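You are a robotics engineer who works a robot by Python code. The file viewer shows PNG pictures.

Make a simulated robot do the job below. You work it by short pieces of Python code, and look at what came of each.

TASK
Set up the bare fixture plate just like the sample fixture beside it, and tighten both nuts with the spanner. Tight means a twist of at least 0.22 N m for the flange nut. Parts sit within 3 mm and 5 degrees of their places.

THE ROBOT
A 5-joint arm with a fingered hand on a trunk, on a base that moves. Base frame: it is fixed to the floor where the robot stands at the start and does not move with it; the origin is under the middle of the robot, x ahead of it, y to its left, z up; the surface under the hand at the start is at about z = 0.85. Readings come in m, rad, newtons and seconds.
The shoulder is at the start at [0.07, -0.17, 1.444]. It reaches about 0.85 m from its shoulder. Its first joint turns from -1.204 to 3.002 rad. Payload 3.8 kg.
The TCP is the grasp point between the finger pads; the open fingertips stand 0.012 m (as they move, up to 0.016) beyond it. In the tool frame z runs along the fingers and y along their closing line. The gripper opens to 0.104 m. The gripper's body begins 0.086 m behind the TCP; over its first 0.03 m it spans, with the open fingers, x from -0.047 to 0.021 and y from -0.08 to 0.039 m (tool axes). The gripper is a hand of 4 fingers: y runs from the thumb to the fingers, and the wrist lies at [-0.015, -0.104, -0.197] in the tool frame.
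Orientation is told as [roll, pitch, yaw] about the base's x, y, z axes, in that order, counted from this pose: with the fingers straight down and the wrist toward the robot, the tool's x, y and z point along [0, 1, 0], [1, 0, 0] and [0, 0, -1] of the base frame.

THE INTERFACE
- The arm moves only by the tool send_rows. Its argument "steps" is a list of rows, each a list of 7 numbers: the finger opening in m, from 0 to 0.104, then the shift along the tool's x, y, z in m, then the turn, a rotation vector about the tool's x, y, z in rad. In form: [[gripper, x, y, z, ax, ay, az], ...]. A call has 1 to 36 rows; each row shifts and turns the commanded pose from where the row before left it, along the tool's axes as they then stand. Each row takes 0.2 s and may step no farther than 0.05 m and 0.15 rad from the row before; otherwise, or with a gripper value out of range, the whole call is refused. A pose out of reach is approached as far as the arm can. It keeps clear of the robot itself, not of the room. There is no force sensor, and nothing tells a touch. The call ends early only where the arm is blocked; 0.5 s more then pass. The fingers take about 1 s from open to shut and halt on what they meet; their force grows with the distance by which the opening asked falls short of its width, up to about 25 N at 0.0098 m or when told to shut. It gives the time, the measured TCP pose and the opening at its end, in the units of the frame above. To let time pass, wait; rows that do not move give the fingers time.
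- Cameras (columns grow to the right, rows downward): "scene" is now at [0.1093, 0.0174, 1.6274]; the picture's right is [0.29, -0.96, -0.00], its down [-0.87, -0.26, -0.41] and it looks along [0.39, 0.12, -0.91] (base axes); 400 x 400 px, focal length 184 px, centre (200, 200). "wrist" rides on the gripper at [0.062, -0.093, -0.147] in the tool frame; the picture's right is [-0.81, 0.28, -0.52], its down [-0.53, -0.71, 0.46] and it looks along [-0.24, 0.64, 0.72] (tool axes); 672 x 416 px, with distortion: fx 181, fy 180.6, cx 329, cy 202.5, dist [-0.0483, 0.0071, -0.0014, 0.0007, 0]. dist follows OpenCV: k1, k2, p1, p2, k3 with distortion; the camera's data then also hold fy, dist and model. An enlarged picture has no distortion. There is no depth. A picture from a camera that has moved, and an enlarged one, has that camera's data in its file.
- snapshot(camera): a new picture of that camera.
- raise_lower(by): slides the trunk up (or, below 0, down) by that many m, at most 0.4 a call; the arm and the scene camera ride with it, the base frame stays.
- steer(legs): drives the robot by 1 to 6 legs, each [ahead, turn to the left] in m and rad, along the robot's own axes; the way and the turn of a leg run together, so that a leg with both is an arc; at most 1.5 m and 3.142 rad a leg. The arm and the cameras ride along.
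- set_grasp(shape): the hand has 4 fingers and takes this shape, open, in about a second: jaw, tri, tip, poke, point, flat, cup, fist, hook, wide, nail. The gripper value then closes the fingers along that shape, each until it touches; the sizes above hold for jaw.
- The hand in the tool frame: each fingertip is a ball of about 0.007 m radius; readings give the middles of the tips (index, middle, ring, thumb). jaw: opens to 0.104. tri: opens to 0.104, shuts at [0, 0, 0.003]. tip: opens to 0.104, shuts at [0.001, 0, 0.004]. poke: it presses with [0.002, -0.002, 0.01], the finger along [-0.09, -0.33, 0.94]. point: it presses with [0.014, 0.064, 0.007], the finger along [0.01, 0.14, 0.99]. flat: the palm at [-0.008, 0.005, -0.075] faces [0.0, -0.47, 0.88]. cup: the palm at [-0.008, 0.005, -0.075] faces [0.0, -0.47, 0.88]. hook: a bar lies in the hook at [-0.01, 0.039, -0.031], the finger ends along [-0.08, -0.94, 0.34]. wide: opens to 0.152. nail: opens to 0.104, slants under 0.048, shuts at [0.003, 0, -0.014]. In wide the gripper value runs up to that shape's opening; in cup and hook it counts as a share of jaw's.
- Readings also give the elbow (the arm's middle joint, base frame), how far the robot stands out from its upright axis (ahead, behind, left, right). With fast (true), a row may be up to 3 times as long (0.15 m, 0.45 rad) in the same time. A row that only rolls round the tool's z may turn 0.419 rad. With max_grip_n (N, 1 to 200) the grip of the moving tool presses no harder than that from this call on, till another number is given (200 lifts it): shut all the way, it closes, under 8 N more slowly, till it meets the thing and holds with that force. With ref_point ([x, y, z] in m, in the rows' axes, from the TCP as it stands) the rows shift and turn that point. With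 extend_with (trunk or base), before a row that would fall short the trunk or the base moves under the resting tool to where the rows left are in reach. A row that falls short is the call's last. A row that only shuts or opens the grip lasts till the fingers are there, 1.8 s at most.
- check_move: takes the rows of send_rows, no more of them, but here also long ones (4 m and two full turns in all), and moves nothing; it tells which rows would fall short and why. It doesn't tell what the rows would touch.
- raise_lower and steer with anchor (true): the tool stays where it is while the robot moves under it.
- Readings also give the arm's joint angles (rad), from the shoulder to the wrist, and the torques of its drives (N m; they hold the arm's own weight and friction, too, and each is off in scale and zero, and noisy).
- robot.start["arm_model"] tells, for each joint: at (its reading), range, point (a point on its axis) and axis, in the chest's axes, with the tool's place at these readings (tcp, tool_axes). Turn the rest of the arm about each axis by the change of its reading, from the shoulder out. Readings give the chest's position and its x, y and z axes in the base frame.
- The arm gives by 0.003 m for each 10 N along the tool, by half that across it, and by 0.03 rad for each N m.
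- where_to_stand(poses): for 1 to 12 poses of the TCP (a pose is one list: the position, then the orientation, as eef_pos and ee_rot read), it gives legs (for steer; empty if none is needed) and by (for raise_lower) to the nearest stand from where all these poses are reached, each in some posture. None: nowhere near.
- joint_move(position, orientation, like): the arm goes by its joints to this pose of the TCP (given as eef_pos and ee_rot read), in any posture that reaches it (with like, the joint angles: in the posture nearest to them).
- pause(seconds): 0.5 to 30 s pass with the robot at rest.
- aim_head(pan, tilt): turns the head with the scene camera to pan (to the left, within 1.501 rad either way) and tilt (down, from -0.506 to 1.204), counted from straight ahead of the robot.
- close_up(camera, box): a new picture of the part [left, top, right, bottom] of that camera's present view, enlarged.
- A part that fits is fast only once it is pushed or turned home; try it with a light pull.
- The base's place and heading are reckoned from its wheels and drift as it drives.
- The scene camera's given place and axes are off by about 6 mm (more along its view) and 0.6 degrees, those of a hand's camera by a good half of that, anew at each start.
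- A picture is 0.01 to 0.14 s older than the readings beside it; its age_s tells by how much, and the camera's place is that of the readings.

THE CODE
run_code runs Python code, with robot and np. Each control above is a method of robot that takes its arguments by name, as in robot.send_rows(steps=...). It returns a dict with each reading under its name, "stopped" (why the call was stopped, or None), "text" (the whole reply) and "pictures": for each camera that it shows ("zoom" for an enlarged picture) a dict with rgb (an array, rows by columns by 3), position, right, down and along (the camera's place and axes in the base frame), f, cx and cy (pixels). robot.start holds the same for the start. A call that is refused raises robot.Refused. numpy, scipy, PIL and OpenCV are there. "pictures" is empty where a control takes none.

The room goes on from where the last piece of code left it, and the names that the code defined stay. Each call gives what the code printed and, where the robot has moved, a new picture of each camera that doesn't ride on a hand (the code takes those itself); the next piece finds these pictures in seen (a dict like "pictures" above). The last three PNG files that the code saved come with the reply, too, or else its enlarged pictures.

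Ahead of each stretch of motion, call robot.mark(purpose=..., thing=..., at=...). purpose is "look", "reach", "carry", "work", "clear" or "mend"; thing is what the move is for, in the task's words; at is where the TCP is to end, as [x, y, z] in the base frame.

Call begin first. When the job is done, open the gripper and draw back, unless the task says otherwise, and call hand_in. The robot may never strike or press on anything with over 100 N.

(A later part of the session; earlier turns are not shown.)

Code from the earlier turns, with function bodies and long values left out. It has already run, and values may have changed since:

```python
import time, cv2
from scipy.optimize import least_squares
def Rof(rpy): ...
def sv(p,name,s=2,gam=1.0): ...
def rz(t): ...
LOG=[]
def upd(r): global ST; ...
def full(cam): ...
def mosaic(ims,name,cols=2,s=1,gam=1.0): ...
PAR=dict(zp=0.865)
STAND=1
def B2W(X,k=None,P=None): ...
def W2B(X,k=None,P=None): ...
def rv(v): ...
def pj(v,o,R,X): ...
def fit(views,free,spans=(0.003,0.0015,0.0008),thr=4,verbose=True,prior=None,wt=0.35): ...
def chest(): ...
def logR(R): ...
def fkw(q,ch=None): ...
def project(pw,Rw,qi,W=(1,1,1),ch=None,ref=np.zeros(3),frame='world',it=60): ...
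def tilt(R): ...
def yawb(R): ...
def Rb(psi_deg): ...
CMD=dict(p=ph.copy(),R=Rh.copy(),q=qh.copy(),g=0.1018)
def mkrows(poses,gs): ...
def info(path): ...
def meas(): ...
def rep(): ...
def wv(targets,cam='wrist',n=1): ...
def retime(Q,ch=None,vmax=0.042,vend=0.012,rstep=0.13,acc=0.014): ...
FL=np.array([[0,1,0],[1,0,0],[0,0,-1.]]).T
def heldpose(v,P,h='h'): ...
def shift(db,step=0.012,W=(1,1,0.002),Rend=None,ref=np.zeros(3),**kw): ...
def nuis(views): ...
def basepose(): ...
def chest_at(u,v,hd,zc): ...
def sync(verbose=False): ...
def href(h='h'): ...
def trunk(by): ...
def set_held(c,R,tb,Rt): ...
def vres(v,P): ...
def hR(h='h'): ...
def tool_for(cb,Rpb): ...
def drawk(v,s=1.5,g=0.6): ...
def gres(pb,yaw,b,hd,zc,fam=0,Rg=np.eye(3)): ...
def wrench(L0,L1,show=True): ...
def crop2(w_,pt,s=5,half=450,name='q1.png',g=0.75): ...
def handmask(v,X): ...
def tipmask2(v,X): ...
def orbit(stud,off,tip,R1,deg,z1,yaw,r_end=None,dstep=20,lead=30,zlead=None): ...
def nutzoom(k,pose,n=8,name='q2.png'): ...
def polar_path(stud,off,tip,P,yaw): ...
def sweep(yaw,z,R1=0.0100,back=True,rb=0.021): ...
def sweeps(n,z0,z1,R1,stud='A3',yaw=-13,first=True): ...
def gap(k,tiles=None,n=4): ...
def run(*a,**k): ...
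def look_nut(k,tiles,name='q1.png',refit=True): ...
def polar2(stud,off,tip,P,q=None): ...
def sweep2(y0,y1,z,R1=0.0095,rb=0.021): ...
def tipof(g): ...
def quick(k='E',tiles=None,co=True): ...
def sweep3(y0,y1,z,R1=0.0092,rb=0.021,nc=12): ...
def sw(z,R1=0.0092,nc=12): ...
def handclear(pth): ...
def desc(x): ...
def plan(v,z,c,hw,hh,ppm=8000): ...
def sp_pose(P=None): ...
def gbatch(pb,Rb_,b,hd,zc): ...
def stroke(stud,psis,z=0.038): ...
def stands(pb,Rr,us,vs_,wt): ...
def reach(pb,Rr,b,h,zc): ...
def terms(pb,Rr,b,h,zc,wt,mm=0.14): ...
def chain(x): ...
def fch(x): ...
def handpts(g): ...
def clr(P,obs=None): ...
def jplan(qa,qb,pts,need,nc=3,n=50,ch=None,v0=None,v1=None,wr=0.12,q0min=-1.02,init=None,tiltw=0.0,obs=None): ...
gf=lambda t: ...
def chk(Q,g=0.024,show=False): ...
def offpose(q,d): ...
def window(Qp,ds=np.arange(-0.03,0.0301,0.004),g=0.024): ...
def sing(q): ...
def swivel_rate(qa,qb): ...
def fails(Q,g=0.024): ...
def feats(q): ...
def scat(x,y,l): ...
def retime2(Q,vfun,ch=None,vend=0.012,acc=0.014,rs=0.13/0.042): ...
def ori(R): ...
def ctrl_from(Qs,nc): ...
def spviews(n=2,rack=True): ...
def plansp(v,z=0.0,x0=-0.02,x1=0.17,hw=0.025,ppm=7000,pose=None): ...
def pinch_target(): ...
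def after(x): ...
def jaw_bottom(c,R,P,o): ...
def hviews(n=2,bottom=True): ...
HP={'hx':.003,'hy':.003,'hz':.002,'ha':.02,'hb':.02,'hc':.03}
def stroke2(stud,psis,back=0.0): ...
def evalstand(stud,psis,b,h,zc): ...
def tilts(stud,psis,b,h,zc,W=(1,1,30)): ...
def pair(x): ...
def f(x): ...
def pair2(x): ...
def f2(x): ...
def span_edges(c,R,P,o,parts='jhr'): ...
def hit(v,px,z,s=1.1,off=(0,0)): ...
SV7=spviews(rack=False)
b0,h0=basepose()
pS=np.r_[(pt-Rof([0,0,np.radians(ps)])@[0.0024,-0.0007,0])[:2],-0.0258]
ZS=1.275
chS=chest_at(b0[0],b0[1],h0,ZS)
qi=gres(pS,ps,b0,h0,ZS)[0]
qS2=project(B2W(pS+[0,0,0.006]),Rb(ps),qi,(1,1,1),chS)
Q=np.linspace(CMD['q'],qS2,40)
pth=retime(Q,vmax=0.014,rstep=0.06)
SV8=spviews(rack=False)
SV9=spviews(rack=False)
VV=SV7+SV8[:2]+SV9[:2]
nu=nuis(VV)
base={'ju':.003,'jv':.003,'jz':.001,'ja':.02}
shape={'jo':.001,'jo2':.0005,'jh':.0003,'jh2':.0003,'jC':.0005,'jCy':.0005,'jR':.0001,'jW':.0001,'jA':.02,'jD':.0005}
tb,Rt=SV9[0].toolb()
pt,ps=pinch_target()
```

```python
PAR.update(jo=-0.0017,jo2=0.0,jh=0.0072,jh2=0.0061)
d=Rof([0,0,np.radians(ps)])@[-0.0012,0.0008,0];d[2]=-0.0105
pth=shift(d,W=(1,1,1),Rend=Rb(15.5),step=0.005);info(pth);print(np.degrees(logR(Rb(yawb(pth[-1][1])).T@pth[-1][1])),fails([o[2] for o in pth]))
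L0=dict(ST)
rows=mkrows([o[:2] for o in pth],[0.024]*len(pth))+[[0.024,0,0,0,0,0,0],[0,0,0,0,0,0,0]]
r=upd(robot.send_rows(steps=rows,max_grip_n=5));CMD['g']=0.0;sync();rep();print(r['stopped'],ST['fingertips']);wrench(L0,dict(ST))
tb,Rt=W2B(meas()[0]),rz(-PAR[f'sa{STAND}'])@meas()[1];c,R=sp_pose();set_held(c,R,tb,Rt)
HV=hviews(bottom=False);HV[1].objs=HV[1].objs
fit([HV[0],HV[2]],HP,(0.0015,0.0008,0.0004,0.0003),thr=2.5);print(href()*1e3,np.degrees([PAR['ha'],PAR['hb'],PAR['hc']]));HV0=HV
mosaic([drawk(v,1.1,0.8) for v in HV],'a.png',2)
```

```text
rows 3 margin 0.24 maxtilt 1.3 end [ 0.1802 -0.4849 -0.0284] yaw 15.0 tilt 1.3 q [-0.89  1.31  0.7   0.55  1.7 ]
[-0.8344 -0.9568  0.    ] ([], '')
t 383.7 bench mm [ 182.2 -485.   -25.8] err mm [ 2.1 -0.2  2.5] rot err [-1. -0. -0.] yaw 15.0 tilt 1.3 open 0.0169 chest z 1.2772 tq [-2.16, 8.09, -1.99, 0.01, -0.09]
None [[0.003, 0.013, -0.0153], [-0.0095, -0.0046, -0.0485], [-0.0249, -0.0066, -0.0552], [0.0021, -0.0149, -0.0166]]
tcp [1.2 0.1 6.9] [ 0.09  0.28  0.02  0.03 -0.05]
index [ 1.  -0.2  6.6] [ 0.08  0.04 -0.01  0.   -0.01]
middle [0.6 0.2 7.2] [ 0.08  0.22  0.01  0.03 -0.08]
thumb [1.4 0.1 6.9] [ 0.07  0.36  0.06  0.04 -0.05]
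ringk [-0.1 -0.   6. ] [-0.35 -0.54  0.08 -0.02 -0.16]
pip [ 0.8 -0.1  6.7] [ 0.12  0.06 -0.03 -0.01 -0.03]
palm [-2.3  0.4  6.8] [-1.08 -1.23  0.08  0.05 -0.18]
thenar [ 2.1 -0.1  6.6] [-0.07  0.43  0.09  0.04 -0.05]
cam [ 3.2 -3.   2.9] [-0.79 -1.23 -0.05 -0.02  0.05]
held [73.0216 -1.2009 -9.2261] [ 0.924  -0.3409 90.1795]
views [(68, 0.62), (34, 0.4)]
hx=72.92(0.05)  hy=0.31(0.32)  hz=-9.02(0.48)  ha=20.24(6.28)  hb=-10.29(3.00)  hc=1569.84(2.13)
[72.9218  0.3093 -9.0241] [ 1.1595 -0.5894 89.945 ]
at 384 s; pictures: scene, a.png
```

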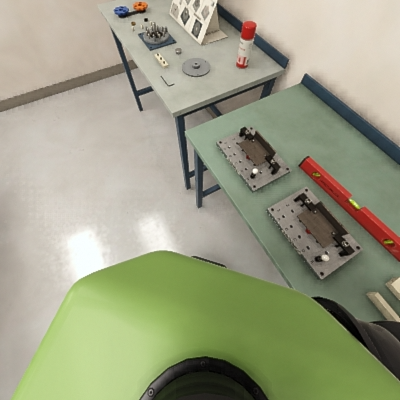

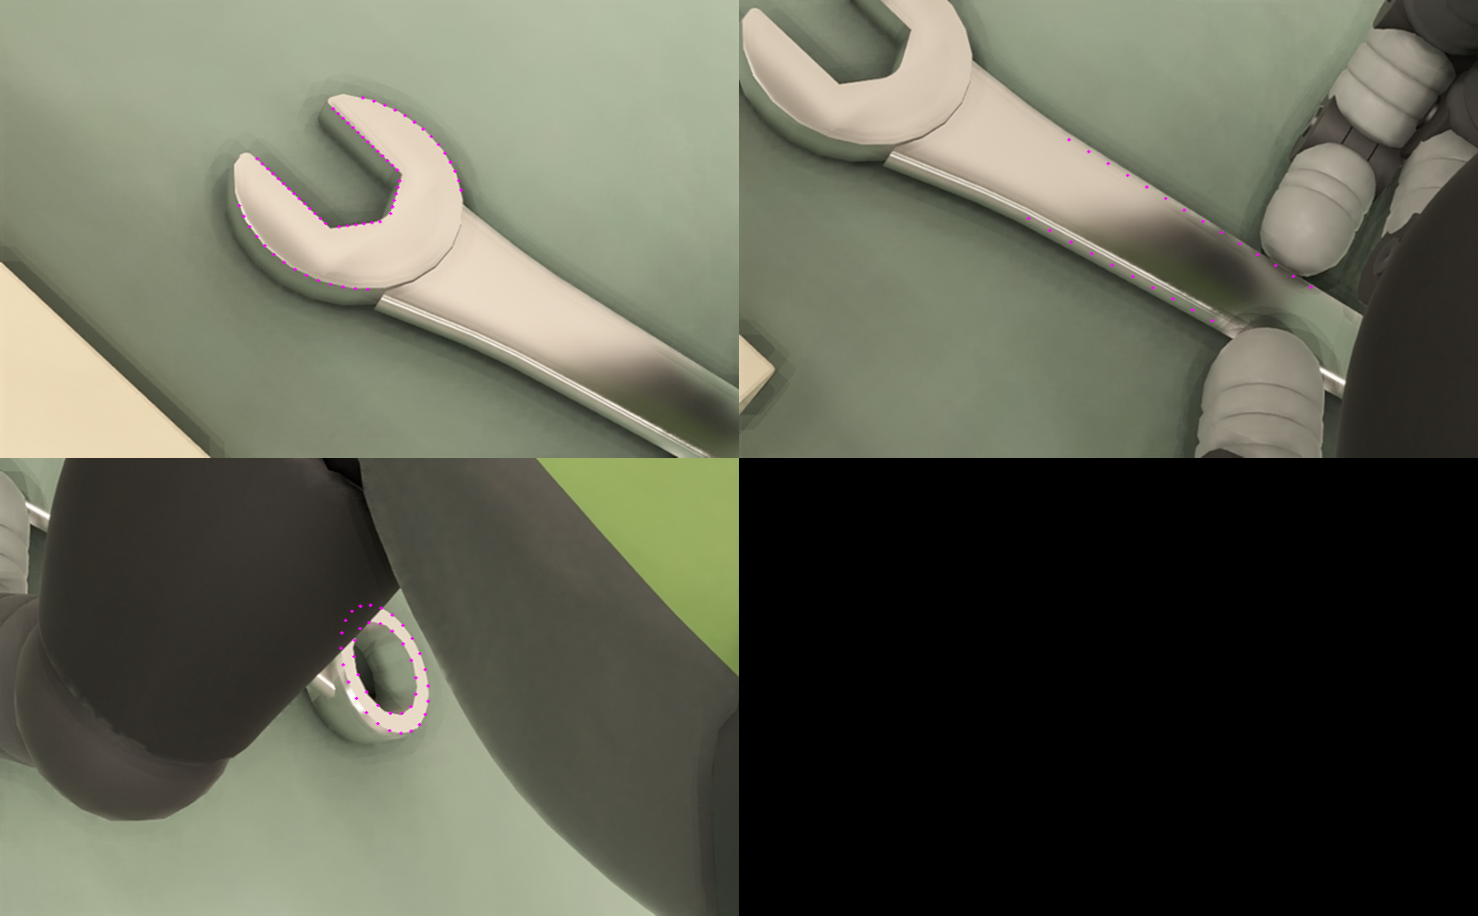

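```python
pth=shift([0,0,0.0016],W=(1,1,1),nmin=3);rows=mkrows([o[:2] for o in pth],[0]*len(pth))+[[0,0,0,0,0,0,0]]
r=upd(robot.send_rows(steps=rows));sync();rep();print(r['stopped'],ST['fingertips']);wrench(L0,dict(ST),show=True)
HV=hviews(bottom=False)
fit([HV[0],HV[2]],HP,(0.0015,0.0008,0.0004,0.0003),thr=2.5);print(href()*1e3,np.degrees([PAR['ha'],PAR['hb'],PAR['hc']]))
mosaic([drawk(v,1.1,0.8) for v in HV],'a.png',2)
```

```text
t 385.0 bench mm [ 182.2 -485.6  -24.4] err mm [ 2.2 -0.8  2.2] rot err [-0. -3. -1.] yaw 15.0 tilt 1.4 open 0.0106 chest z 1.2772 tq [-2.86, 9.37, -2.5, -0.07, -0.03]
None [[0.004, 0.011, -0.0151], [-0.009, -0.004, -0.0559], [-0.0243, -0.0058, -0.0626], [0.0034, -0.0137, -0.0158]]
tcp [1.5 0.3 3.6] [-0.76  0.5   0.17 -0.01 -0.  ]
index [1.3 0.2 3.4] [-0.81  0.33  0.14 -0.01  0.02]
middle [1.3 0.4 3.8] [-0.73  0.55  0.16  0.   -0.03]
thumb [1.6 0.3 3.5] [-0.78  0.53  0.18 -0.01 -0.01]
ringk [0.9 0.3 3.2] [-0.99  0.16  0.19 -0.02 -0.09]
pip [1.2 0.3 3.8] [-0.76  0.46  0.12 -0.01  0.  ]
palm [-0.1  0.3  3.1] [-1.45 -0.34  0.22  0.02 -0.11]
thenar [2.  0.2 3.3] [-0.9   0.54  0.2  -0.01 -0.01]
cam [ 1.8 -1.4  1.4] [-1.53 -0.68  0.08 -0.03  0.04]
views [(68, 0.59), (31, 0.29)]
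hx=73.33(0.05)  hy=0.44(0.31)  hz=-9.33(0.48)  ha=18.31(6.17)  hb=-8.85(2.99)  hc=1569.64(2.09)
[73.3283  0.4382 -9.3327] [ 1.0492 -0.5073 89.934 ]
at 385 s; pictures: scene, a.png
```

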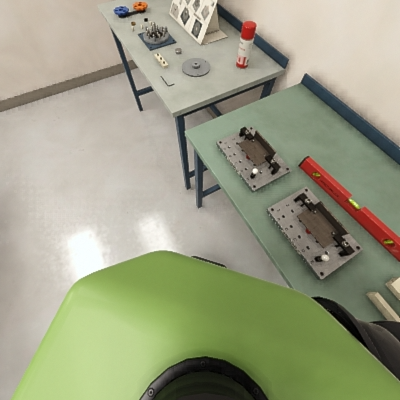

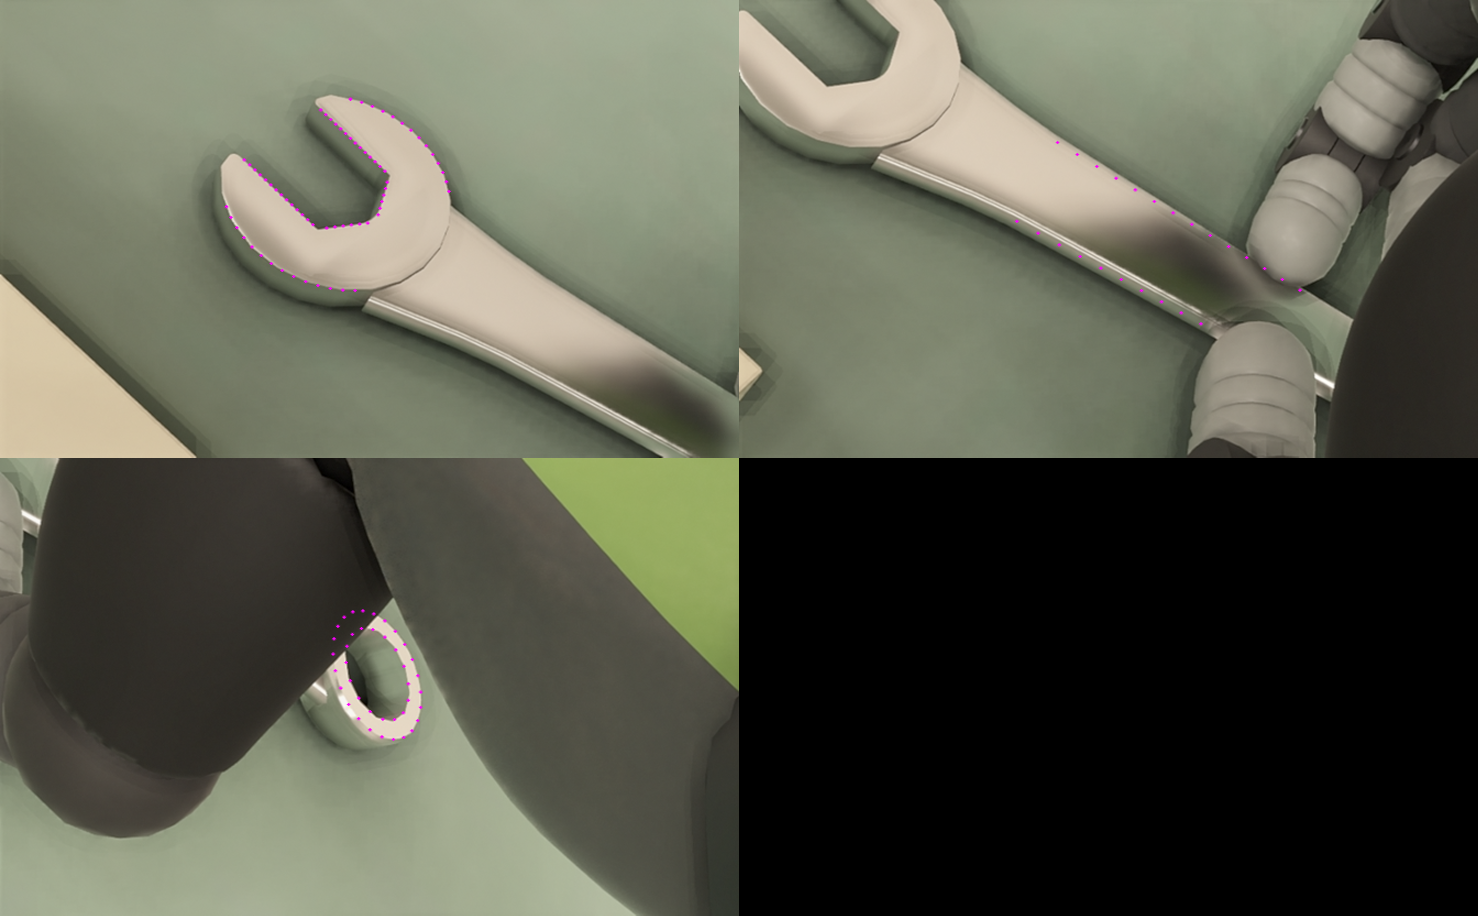

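```python
def hstate(show=False):
    global HV
    HV=hviews(bottom=False)
    fit([HV[0],HV[2]],HP,(0.0015,0.0008,0.0004,0.0003),thr=2.5,verbose=False);R=hR()
    print('   jaw',(href()*1e3).round(2),'pinch',((href()+R@[0.071,0,0])*1e3).round(2),'yaw %.2f pitch %.2f roll %.2f'%(np.degrees(np.arctan2(-R[1,0],-R[0,0])),np.degrees(R[2,0]),np.degrees(R[2,1])),'med',[round(float(np.median(np.abs(vres(x,PAR)))),2) for x in (HV[0],HV[2])],'tips',(np.array(ST['fingertips'])*1e3).round(1).tolist())
    if show: mosaic([drawk(v,1.1,0.8) for v in HV],'a.png',2)
hstate()
pth=shift([0,0,0.005],W=(1,1,1),nmin=3);r=run(pth,g=0.0);wrench(L0,dict(ST),show=False);hstate(True)
```

```text
jaw [73.34  0.49 -9.27] pinch [ 2.34  0.57 -8.86] yaw -0.06 pitch 0.33 roll 0.87 med [0.58, 0.28] tips [[4.0, 11.0, -15.1], [-9.0, -4.0, -55.9], [-24.3, -5.8, -62.6], [3.4, -13.7, -15.8]]
t 385.8 bench mm [ 180.7 -485.6  -23.3] err mm [ 0.7 -0.8 -1.7] rot err [ 1. -7. -1.] yaw 15.4 tilt 0.6 open 0.009 chest z 1.2789 tq [-2.24, 11.96, -3.71, -0.04, 0.11]
   jaw [73.14  0.34 -7.81] pinch [ 2.14 -0.1  -7.63] yaw 0.35 pitch 0.14 roll -2.17 med [0.56, 0.58] tips [[3.2, 10.4, -13.5], [-9.3, -3.3, -56.8], [-24.6, -5.5, -64.5], [3.4, -13.7, -15.8]]
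at 386 s; pictures: scene, a.png
```

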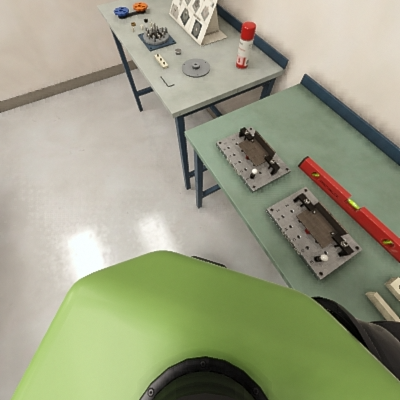

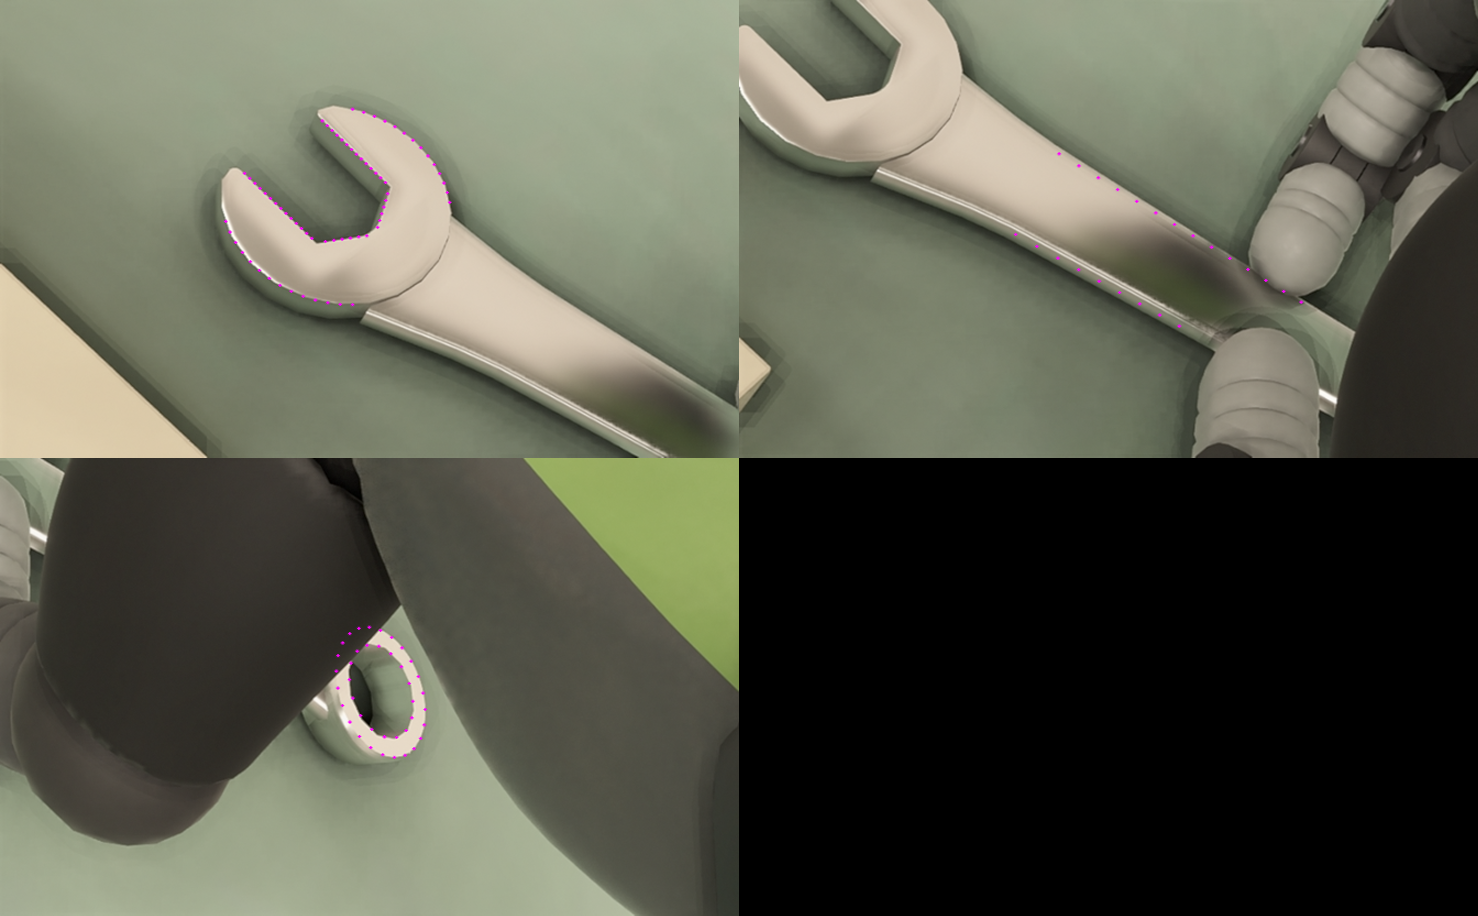

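```python
r=trunk(0.008);hstate()
for k in range(2):
    upd(robot.pause(seconds=1.0));print(ST['time'],ST['opening']);hstate(k==1)
for i in (95,96,97,130,131,132,136): print(i,LOG[i]['opening'],LOG[i]['fingertips'])
```

```text
t 386.7 bench mm [ 180.4 -486.2  -15.2] err mm [ 0.3 -1.7 -1. ] rot err [-0. -4. -3.] yaw 15.2 tilt 0.4 open 0.0073 chest z 1.2876 tq [-1.16, 11.87, -3.87, 0.04, 0.09]
   jaw [73.08  2.42 -3.03] pinch [ 2.13  0.89 -5.32] yaw 1.24 pitch -1.85 roll 0.02 med [1.02, 1.7] tips [[3.6, 10.1, -14.7], [-9.3, -3.3, -56.8], [-24.6, -5.5, -64.5], [3.3, -13.3, -14.9]]
387.7 0.0073
   jaw [73.46  3.02 -2.88] pinch [ 2.53  1.28 -5.54] yaw 1.40 pitch -2.15 roll 1.80 med [1.2, 1.19] tips [[4.5, 9.2, -13.9], [-9.3, -3.3, -56.8], [-24.6, -5.5, -64.5], [3.3, -13.3, -14.9]]
388.7 0.0073
   jaw [73.95  3.03 -3.04] pinch [ 3.03  1.09 -5.78] yaw 1.57 pitch -2.21 roll 2.89 med [1.52, 1.17] tips [[4.5, 9.2, -13.9], [-9.3, -3.3, -56.8], [-24.6, -5.5, -64.5], [3.3, -13.3, -14.9]]
95 0.0125 [[0.0025, 0.013, -0.0123], [-0.009, -0.0045, -0.0476], [-0.0256, -0.0074, -0.0553], [0.0021, -0.015, -0.0139]]
96 0.0109 [[0.0025, 0.0123, -0.0127], [-0.0089, -0.0034, -0.0573], [-0.0255, -0.0055, -0.0635], [0.0031, -0.0147, -0.0147]]
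97 0.0111 [[0.0042, 0.0124, -0.0144], [-0.0089, -0.0034, -0.0573], [-0.025, -0.0034, -0.0645], [0.0031, -0.0147, -0.0147]]
130 0.0156 [[0.0026, 0.0131, -0.0138], [-0.0087, -0.0044, -0.0477], [-0.0252, -0.0067, -0.0547], [0.0021, -0.0161, -0.0139]]
131 0.0111 [[0.0028, 0.012, -0.0136], [-0.0085, -0.0035, -0.0566], [-0.0253, -0.007, -0.0624], [0.0032, -0.0149, -0.015]]
132 0.0111 [[0.0028, 0.012, -0.0136], [-0.0077, -0.0026, -0.0566], [-0.0252, -0.0049, -0.0654], [0.0032, -0.0149, -0.015]]
136 0.012 [[0.0029, 0.013, -0.0136], [-0.0088, -0.0035, -0.054], [-0.0258, -0.0061, -0.0608], [0.0018, -0.0143, -0.0153]]
at 389 s; pictures: scene, a.png
```

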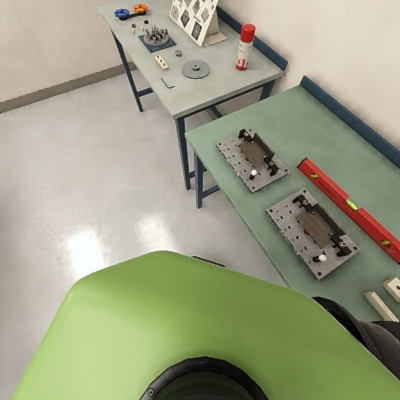

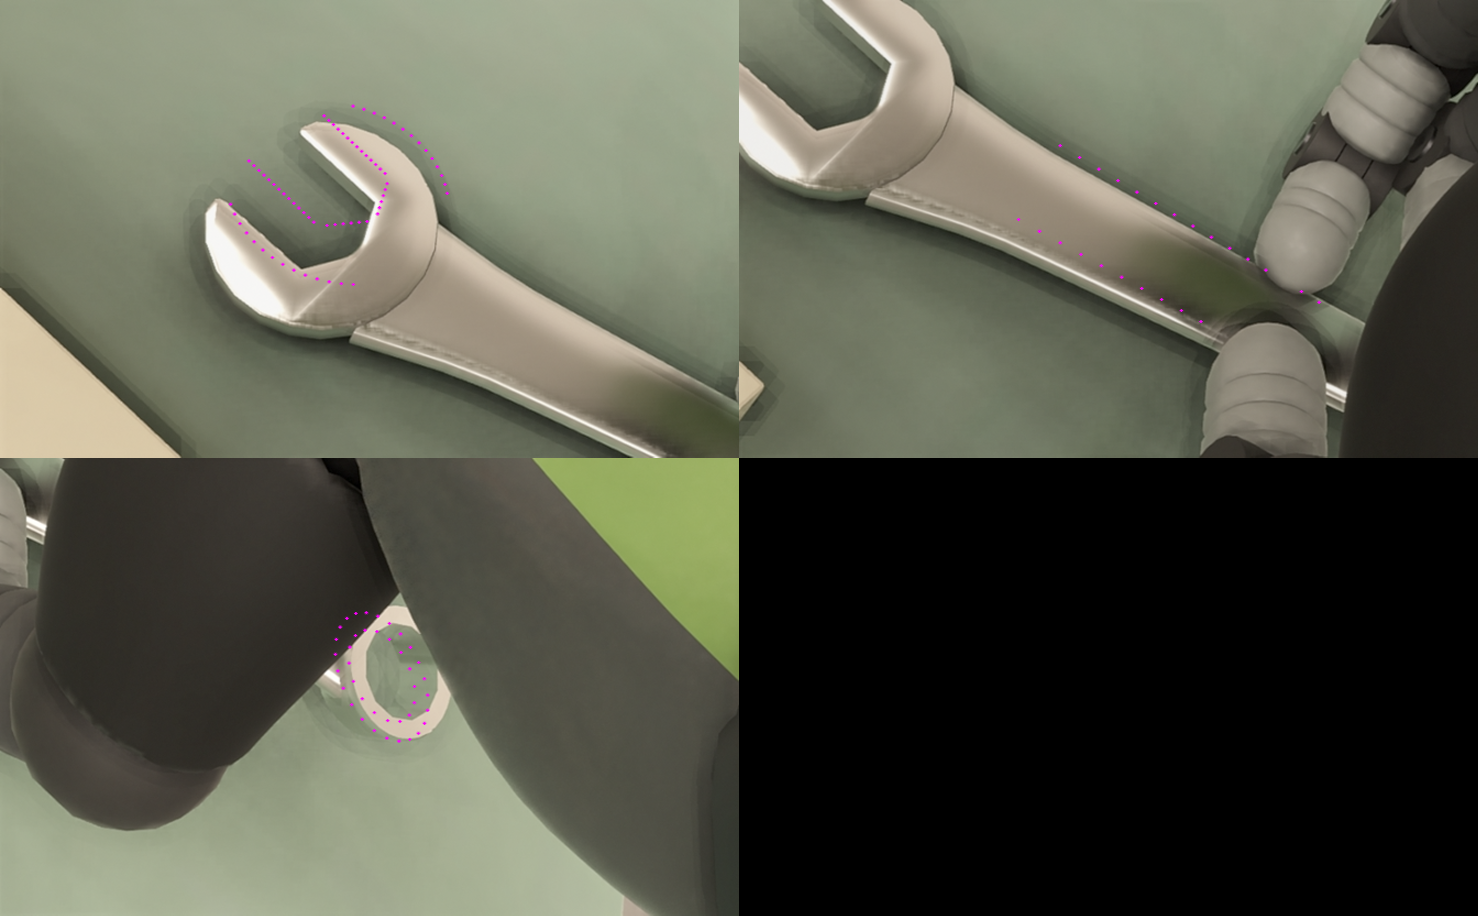

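```python
def set_hR(yaw,pitch,roll):
    R=rz(np.radians(yaw))@rv([0,-np.radians(pitch),0])@np.diag([-1,1,-1.])@rv([np.radians(roll),0,0]);w=logR(R@FL.T);PAR.update(ha=w[0],hb=w[1],hc=w[2])
def hprint():
    R=hR();print('   jaw',(href()*1e3).round(2),'pinch',((href()+R@[0.071,0,0])*1e3).round(2),'yaw %.2f pitch %.2f roll %.2f'%(np.degrees(np.arctan2(-R[1,0],-R[0,0])),np.degrees(R[2,0]),np.degrees(np.arcsin(R[2,1]))))
def hand_pts(pairs):
    """pairs: (view, pixel in the 1.1x picture, model point)"""
    def f(x):
        P=dict(PAR);P.update(zip(HP,x));r=[]
        for v,px,m in pairs:
            c,R=heldpose(v,P);o,Rc=v.camb(P);r+=list(pj(v,o,Rc,(c+R@np.array(m))[None])[0]-np.array(px)/1.1)
        return np.array(r)
    s=least_squares(f,[PAR[k] for k in HP],x_scale=[1e-3]*3+[1e-2]*3);PAR.update(zip(HP,map(float,s.x)));print(s.fun.round(1))
Rj=rz(PAR['jA']);W_=PAR['jW'];x1=PAR['jD']-W_*np.tan(np.pi/6);Z=PAR['jT']
hand_pts([(HV[0],(376,203),Rj@[x1,W_,Z]),(HV[0],(302,268),Rj@[x1,-W_,Z]),(HV[0],(360,257),Rj@[PAR['jD'],0,Z]),(HV[0],(303,133),Rj@[-0.0118,W_,Z]),(HV[0],(223,200),Rj@[-0.0118,-W_,Z]),(HV[2],(402,672-458),[PAR['jL'],0,PAR['jt']])]);hprint()
fit([HV[0],HV[2]],{**HP,'ha':.1,'hb':.1},(0.001,0.0006,0.0004,0.0003),thr=2.5);hprint()
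c,R=heldpose(HV[0],PAR);print('bench z: jaw',c[2],'edges',(c+R@[0,0.0147,-Z])[2],(c+R@[0,-0.0147,-Z])[2],'ring',(c+R@[0.151,0,-0.0045])[2])
mosaic([drawk(v,1.1,0.8) for v in HV],'a.png',2)
```

```text
[-0.7  2.7  2.8  1.4  0.1 -1.5 -4.8  1.2  2.2 -3.9  0.1  0.2]
   jaw [73.01  5.87 10.08] pinch [ 3.07  2.78 -1.75] yaw 2.53 pitch -9.54 roll -20.55
views [(66, 0.7), (24, 1.18)]
hx=73.27(0.05)  hy=1.97(0.29)  hz=3.32(0.44)  ha=-384.00(15.45)  hb=208.77(11.36)  hc=1538.92(2.55)
   jaw [73.27  1.97  3.32] pinch [ 2.71  1.16 -4.55] yaw 0.66 pitch -6.35 roll -21.59
bench z: jaw -0.018453320135257623 edges -0.015278941021467958 -0.02623166474257089 ring -0.005148181849094269
at 389 s; pictures: a.png
```

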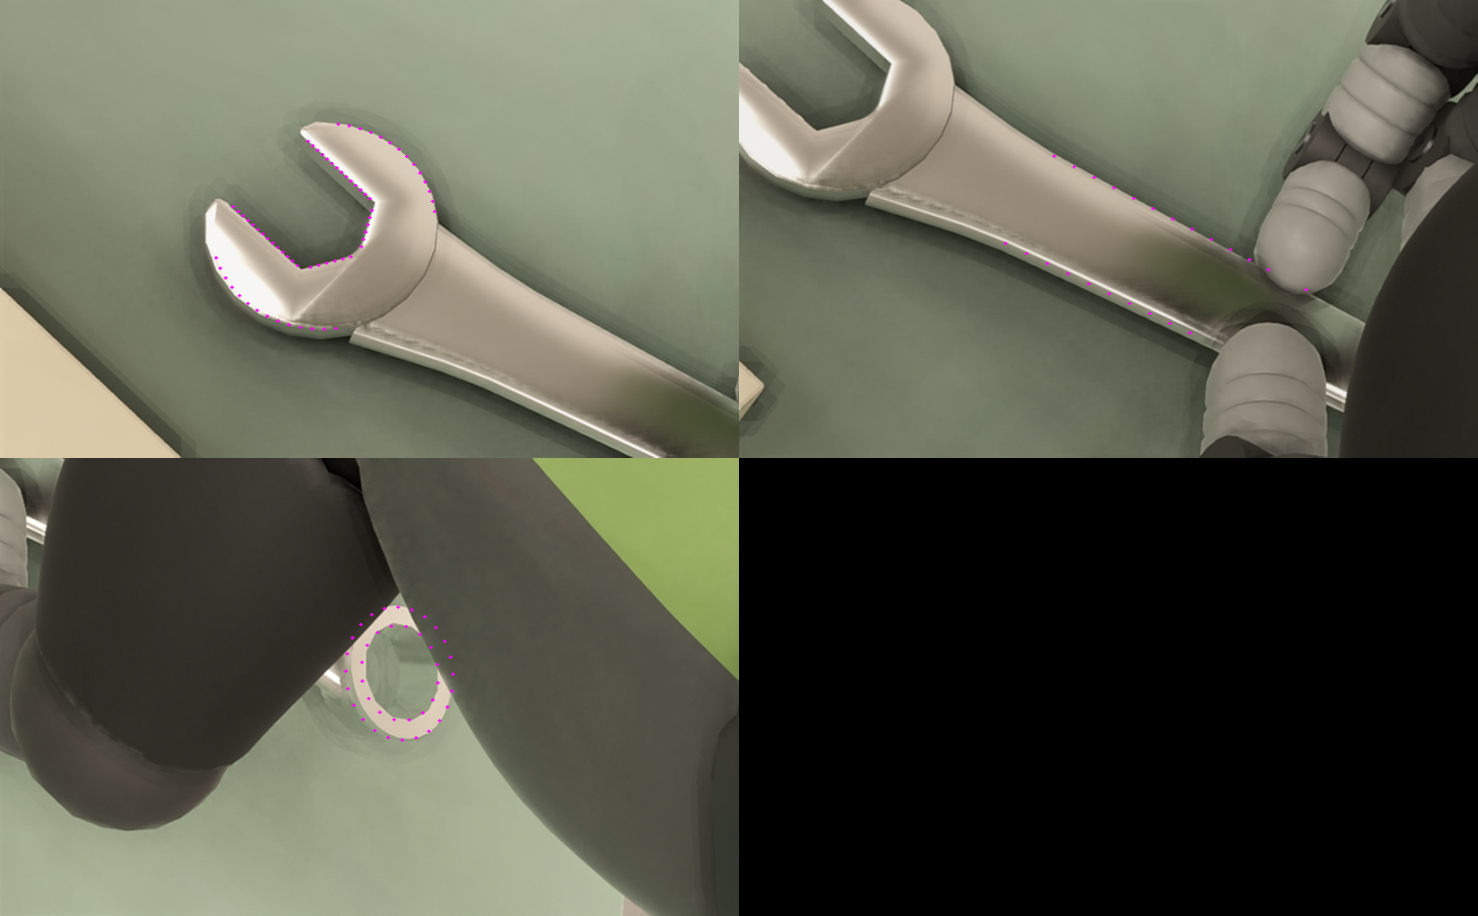

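```python
HV=hviews(n=4,bottom=False)
def ringmask(v,X):
    o,R=v.camb(PAR);u=pj(v,o,R,X);a=np.asarray(v.p['rgb'],np.float32).mean(-1);dark=cv2.dilate((cv2.GaussianBlur(a,(0,0),2)<95).astype(np.uint8),np.ones((9,9),np.uint8))
    return dark[np.clip(u[:,1].astype(int),0,a.shape[0]-1),np.clip(u[:,0].astype(int),0,a.shape[1]-1)]==0
HV[2].keep=ringmask
x0=np.array([PAR[k] for k in HP]);cam=np.array([0.062,-0.093,-0.147]);R0_=hR();j0=href();r0=j0+R0_@[0.151,0,0]
for dj in (0,-0.003,-0.006,-0.009):
    PAR.update(zip(HP,x0));j=j0+(j0-cam)/np.linalg.norm(j0-cam)*dj;u=(r0-cam)/np.linalg.norm(r0-cam)
    t=least_squares(lambda t:np.linalg.norm(r0+u*t[0]-j)-0.151,[0.0]).x[0];d=(r0+u*t-j)/0.151
    R=rv(np.cross(R0_[:,0],d))@R0_;w=logR(R@FL.T);PAR.update(hx=j[0],hy=j[1],hz=j[2],ha=w[0],hb=w[1],hc=w[2])
    fit([HV[0],HV[2]],{'hx':.01,'hy':.01,'hz':.01,'ha':.2,'hb':.2,'hc':.1},(0.0006,0.0004,0.0003,0.0002),thr=2.5,verbose=False);hprint()
    c,R=heldpose(HV[0],PAR);print([round(float(np.mean(np.minimum(np.abs(vres(x,PAR)),2))),2) for x in (HV[0],HV[2])],'near edge z %.1f ring z %.1f'%((c+R@[0,-0.0147,-Z])[2]*1e3,(c+R@[0.151,-0.0102,-0.0045])[2]*1e3))
c,R=heldpose(HV[0],PAR);mosaic([crop2(HV[0],c,2.6,380,None,0.7),crop2(HV[2],c+R@[0.151,0,0],2.6,380,None,0.7)],'a.png',2)
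```

```text
jaw [73.24 -1.01 -1.28] pinch [ 2.45 -0.36 -6.77] yaw -0.53 pitch -4.43 roll -14.62
[0.6, 0.4] near edge z -20.1 ring z -8.4
   jaw [73.24 -1.02 -1.3 ] pinch [ 2.45 -0.36 -6.78] yaw -0.54 pitch -4.43 roll -14.60
[0.6, 0.41] near edge z -20.0 ring z -8.4
   jaw [73.24 -1.03 -1.31] pinch [ 2.45 -0.37 -6.79] yaw -0.54 pitch -4.42 roll -14.58
[0.59, 0.41] near edge z -20.0 ring z -8.4
   jaw [72.5  -1.31 -1.5 ] pinch [ 1.68 -0.27 -6.55] yaw -0.84 pitch -4.07 roll -15.35
[0.8, 0.6] near edge z -20.0 ring z -9.2
at 389 s; pictures: a.png
```

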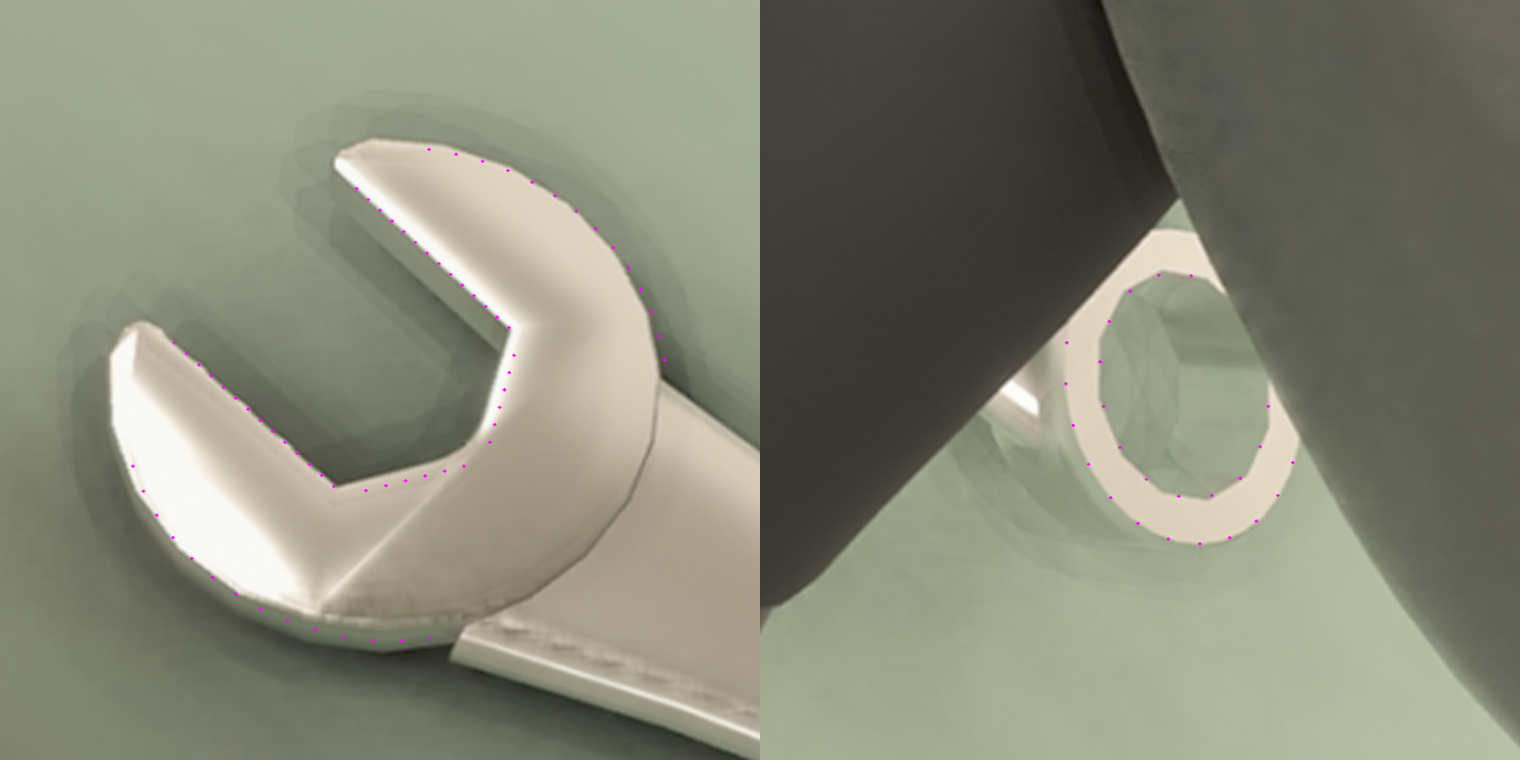

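```python
def hstate(show=False,n=2,spans=(0.0015,0.0008,0.0004,0.0003)):
    global HV
    HV=hviews(n=n,bottom=False);HV[2].keep=ringmask
    fit([HV[0],HV[2]],{'hx':.005,'hy':.005,'hz':.005,'ha':.1,'hb':.1,'hc':.1},spans,thr=2.5,verbose=False);hprint()
    c,R=heldpose(HV[0],PAR);print('   res',[round(float(np.mean(np.minimum(np.abs(vres(x,PAR)),2))),2) for x in (HV[0],HV[2])],'jaw bench',(c*1e3).round(1),'low edge z %.1f ring z %.1f'%(min((c+R@[0,s*0.0147,-Z])[2] for s in(1,-1))*1e3,(c+R@[0.151,0,-0.0045])[2]*1e3),'tips',(np.array(ST['fingertips'])[[0,1,3]]*1e3).round(1).tolist())
    if show: mosaic([drawk(v,1.1,0.8) for v in HV],'a.png',2)
hstate();r=trunk(0.008);hstate(True)
```

```text
jaw [73.2  -1.14 -1.47] pinch [ 2.41 -0.43 -6.85] yaw -0.57 pitch -4.34 roll -14.35
   res [0.6, 0.36] jaw bench [ 160.1 -415.7  -13.7] low edge z -19.8 ring z -5.8 tips [[4.5, 9.2, -13.9], [-9.3, -3.3, -56.8], [3.3, -13.3, -14.9]]
t 389.6 bench mm [ 180.6 -484.2   -7.1] err mm [ 0.5  0.3 -0.9] rot err [-0. -4. -3.] yaw 15.2 tilt 0.4 open 0.0073 chest z 1.2945 tq [-1.23, 12.22, -3.95, 0.04, 0.12]
   jaw [73.2  -0.97 -0.74] pinch [ 2.46 -0.41 -6.8 ] yaw -0.45 pitch -4.88 roll -14.75
   res [0.64, 0.58] jaw bench [ 160.5 -414.9   -6.6] low edge z -12.8 ring z 2.7 tips [[4.5, 9.2, -13.9], [-9.3, -3.3, -56.8], [3.3, -13.3, -14.9]]
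at 390 s; pictures: scene, a.png
```

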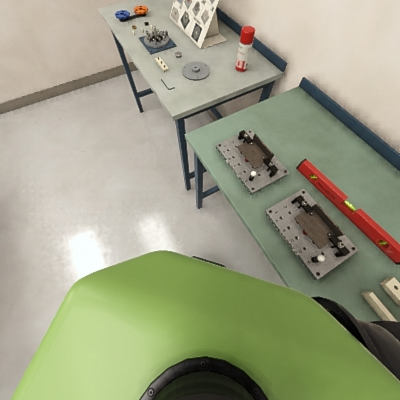

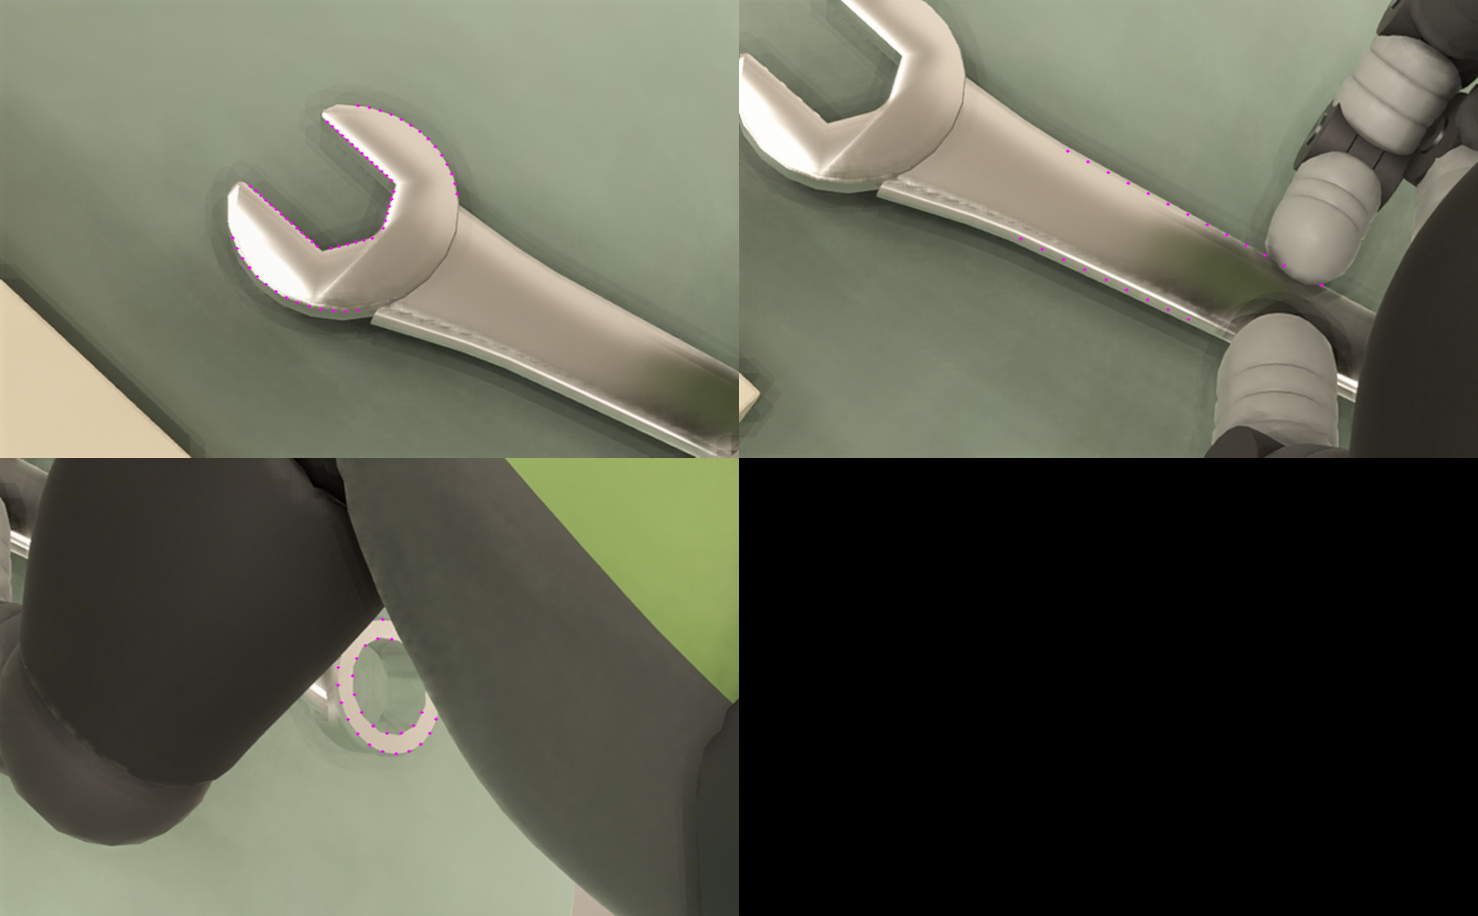

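```python
print({k:round(v,4) for k,v in PAR.items() if k[0]=='r' and len(k)<6})
fp=full('wrist');sv(fp,'b.png',1.6,0.8)
RV=wv([([0.10,-0.40,0],0.04,['rack'])],n=2)[0];sv(drawk(RV,1.5,0.9),'a.png',1)
```

```text
{'rh': 0.0055, 'rackz': 0.0004, 'redu': 0.1001, 'redv': -0.3658, 'racku': 0.1001, 'rackv': -0.3397, 'racka': -0.0, 'rackl': 0.0998, 'rackw': 0.0199, 'rho': 0.0061, 'rhi': 0.0053}
at 390 s; pictures: b.png, a.png
```

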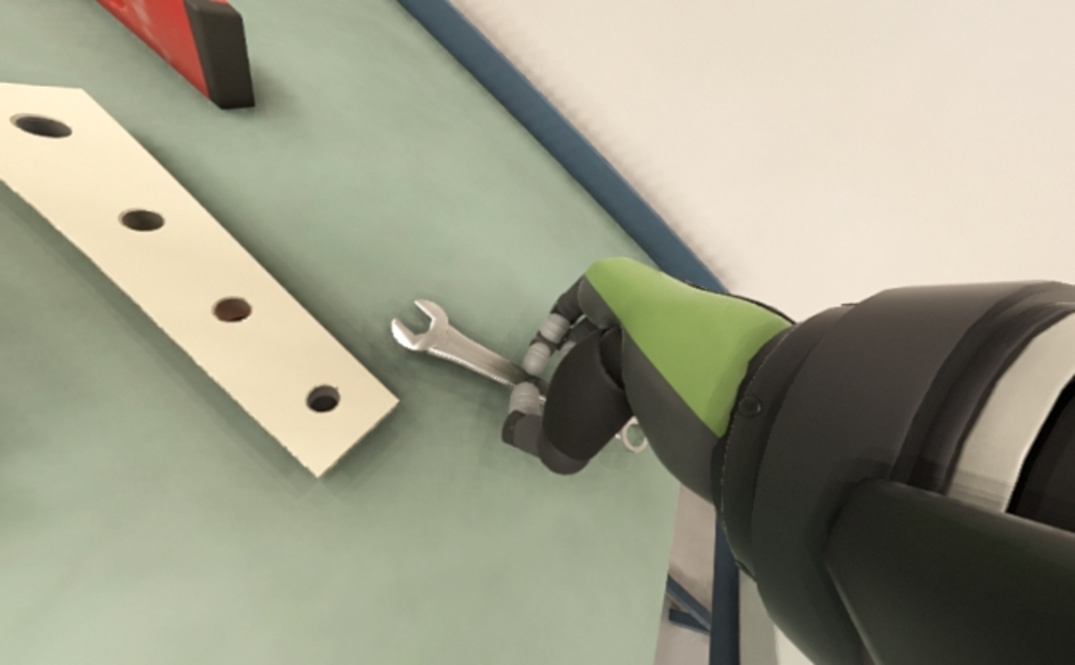

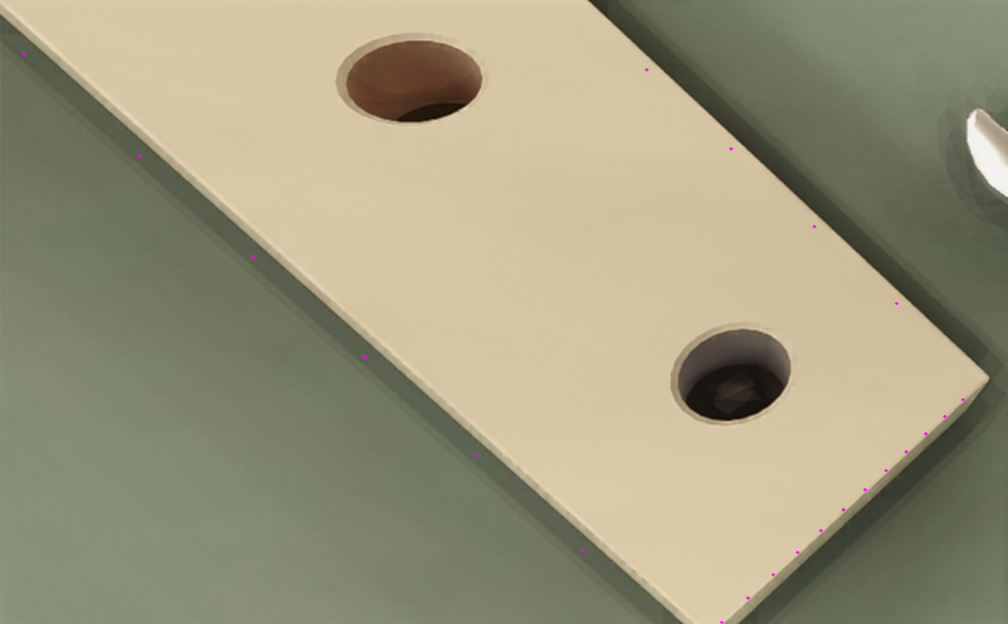

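```python
b0,h0=basepose();print(b0,h0,chest()[0],CMD['q'])
def Rg_(pitch,roll=0): return rv([0,np.radians(pitch),0])@rv([np.radians(roll),0,0])
print(Rof([0,0,0])@Rg_(7)@[1,0,0],Rof([0,0,0])@Rg_(0,10)@[0,-1,0])
def zsol(p,yaw,Rg,b,h):
    zs=np.arange(1.18,1.48,0.002);G=[gres(p,yaw,b,h,z,0,Rg) for z in zs]
    return [(round(float(z),3),a[0].round(2).tolist()) for z,a,b_ in zip(zs,G[:-1],G[1:]) if a[2] and b_[2] and a[1]*b_[1]<=0]
for yaw in (0,5,10):
  for nm,p,Rg in [('set',[0.10,-0.503,-0.0115],Rg_(0)),('set7',[0.10,-0.503,-0.0115],Rg_(7)),('set r',[0.10,-0.503,-0.0115],Rg_(7,8)),('set -r',[0.10,-0.503,-0.0115],Rg_(7,-8)),('tri',[0.10,-0.50,-0.001],Rg_(7)),('tri0',[0.10,-0.50,-0.001],Rg_(0))]:
    p=np.array(p)+[0.071*np.sin(np.radians(yaw)),0,0];print(yaw,nm,zsol(p,yaw,Rg,b0,h0))
```

```text
[-0.4747 -0.0521  0.427 ] 44.004473275256565 [-0.1142 -0.0729  1.2945] [-0.9043  1.3168  0.6881  0.576   1.7129]
[0.     0.9925 0.1219] [-0.9848  0.      0.1736]
0 set [(1.388, [-0.83, 1.07, 0.79, 0.29, 1.68])]
0 set7 [(1.372, [-0.81, 1.08, 0.68, 0.49, 1.75])]
0 set r [(1.336, [-1.03, 1.23, 0.78, 0.52, 1.96])]
0 set -r [(1.406, [-0.55, 0.93, 0.41, 0.6, 1.51])]
0 tri [(1.384, [-0.82, 1.08, 0.7, 0.47, 1.75])]
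0 tri0 [(1.4, [-0.83, 1.07, 0.8, 0.28, 1.68])]
5 set [(1.376, [-0.83, 1.1, 0.75, 0.38, 1.63])]
5 set7 [(1.354, [-0.84, 1.12, 0.65, 0.58, 1.72])]
5 set r [(1.322, [-1.03, 1.26, 0.73, 0.61, 1.91])]
5 set -r [(1.384, [-0.6, 0.98, 0.43, 0.67, 1.51])]
5 tri [(1.368, [-0.83, 1.11, 0.66, 0.57, 1.71])]
5 tri0 [(1.388, [-0.84, 1.1, 0.77, 0.37, 1.63])]
10 set [(1.362, [-0.84, 1.12, 0.71, 0.47, 1.59])]
10 set7 [(1.336, [-0.84, 1.15, 0.61, 0.68, 1.69])]
10 set r [(1.306, [-1.04, 1.28, 0.69, 0.7, 1.86])]
10 set -r [(1.36, [-0.65, 1.03, 0.44, 0.75, 1.51])]
10 tri [(1.348, [-0.86, 1.15, 0.63, 0.66, 1.69])]
10 tri0 [(1.374, [-0.84, 1.12, 0.73, 0.46, 1.59])]
at 390 s; pictures: none, as the robot has not moved
```

```python
def lean_pose(roll):
    """spanner frame (bench) leaning on the rack's end, rolled by roll degrees"""
    sl=np.radians(6.9);R=rz(-np.pi/2)@rv([0,sl,0])@rv([np.radians(roll),0,0]);dz=0.0125*abs(np.sin(np.radians(roll)))
    return np.array([0.101,-0.430,0.0025+0.0012+dz]),R
print(lean_pose(0)[0]+lean_pose(0)[1]@[0.16,0,-0.0045])
c,R=heldpose(HV[0],PAR);print('now y-axis',R[:,1],'x',R[:,0])
for roll in (15,12,10,8):
    cb,Rpb=lean_pose(roll);pw,Rw=tool_for(cb,Rpb);Rg=Rb(yawb(Rw)).T@Rw
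    print(roll,(W2B(pw)*1e3).round(1),'yaw %.1f'%yawb(Rw),np.degrees(logR(Rg)).round(1),zsol(W2B(pw),yawb(Rw),Rg,b0,h0))
```

```text
[ 0.101  -0.5883 -0.02  ]
now y-axis [0.9226 0.2843 0.2606] x [ 0.2699 -0.9587  0.0903]
15 [ 101.4 -501.5   -8.7] yaw -0.5 [-0.1 11.8 -0. ] [(1.362, [-0.79, 1.08, 0.6, 0.61, 1.8])]
12 [ 101.1 -501.5   -9.4] yaw -0.4 [ 2.9 11.8  0. ] [(1.348, [-0.88, 1.14, 0.66, 0.61, 1.88])]
10 [ 100.8 -501.5   -9.8] yaw -0.4 [ 4.9 11.7 -0. ] [(1.34, [-0.92, 1.17, 0.68, 0.62, 1.92])]
8 [ 100.6 -501.5  -10.2] yaw -0.3 [ 6.9 11.7 -0. ] [(1.33, [-0.98, 1.21, 0.7, 0.63, 1.98])]
at 390 s; pictures: none, as the robot has not moved
```

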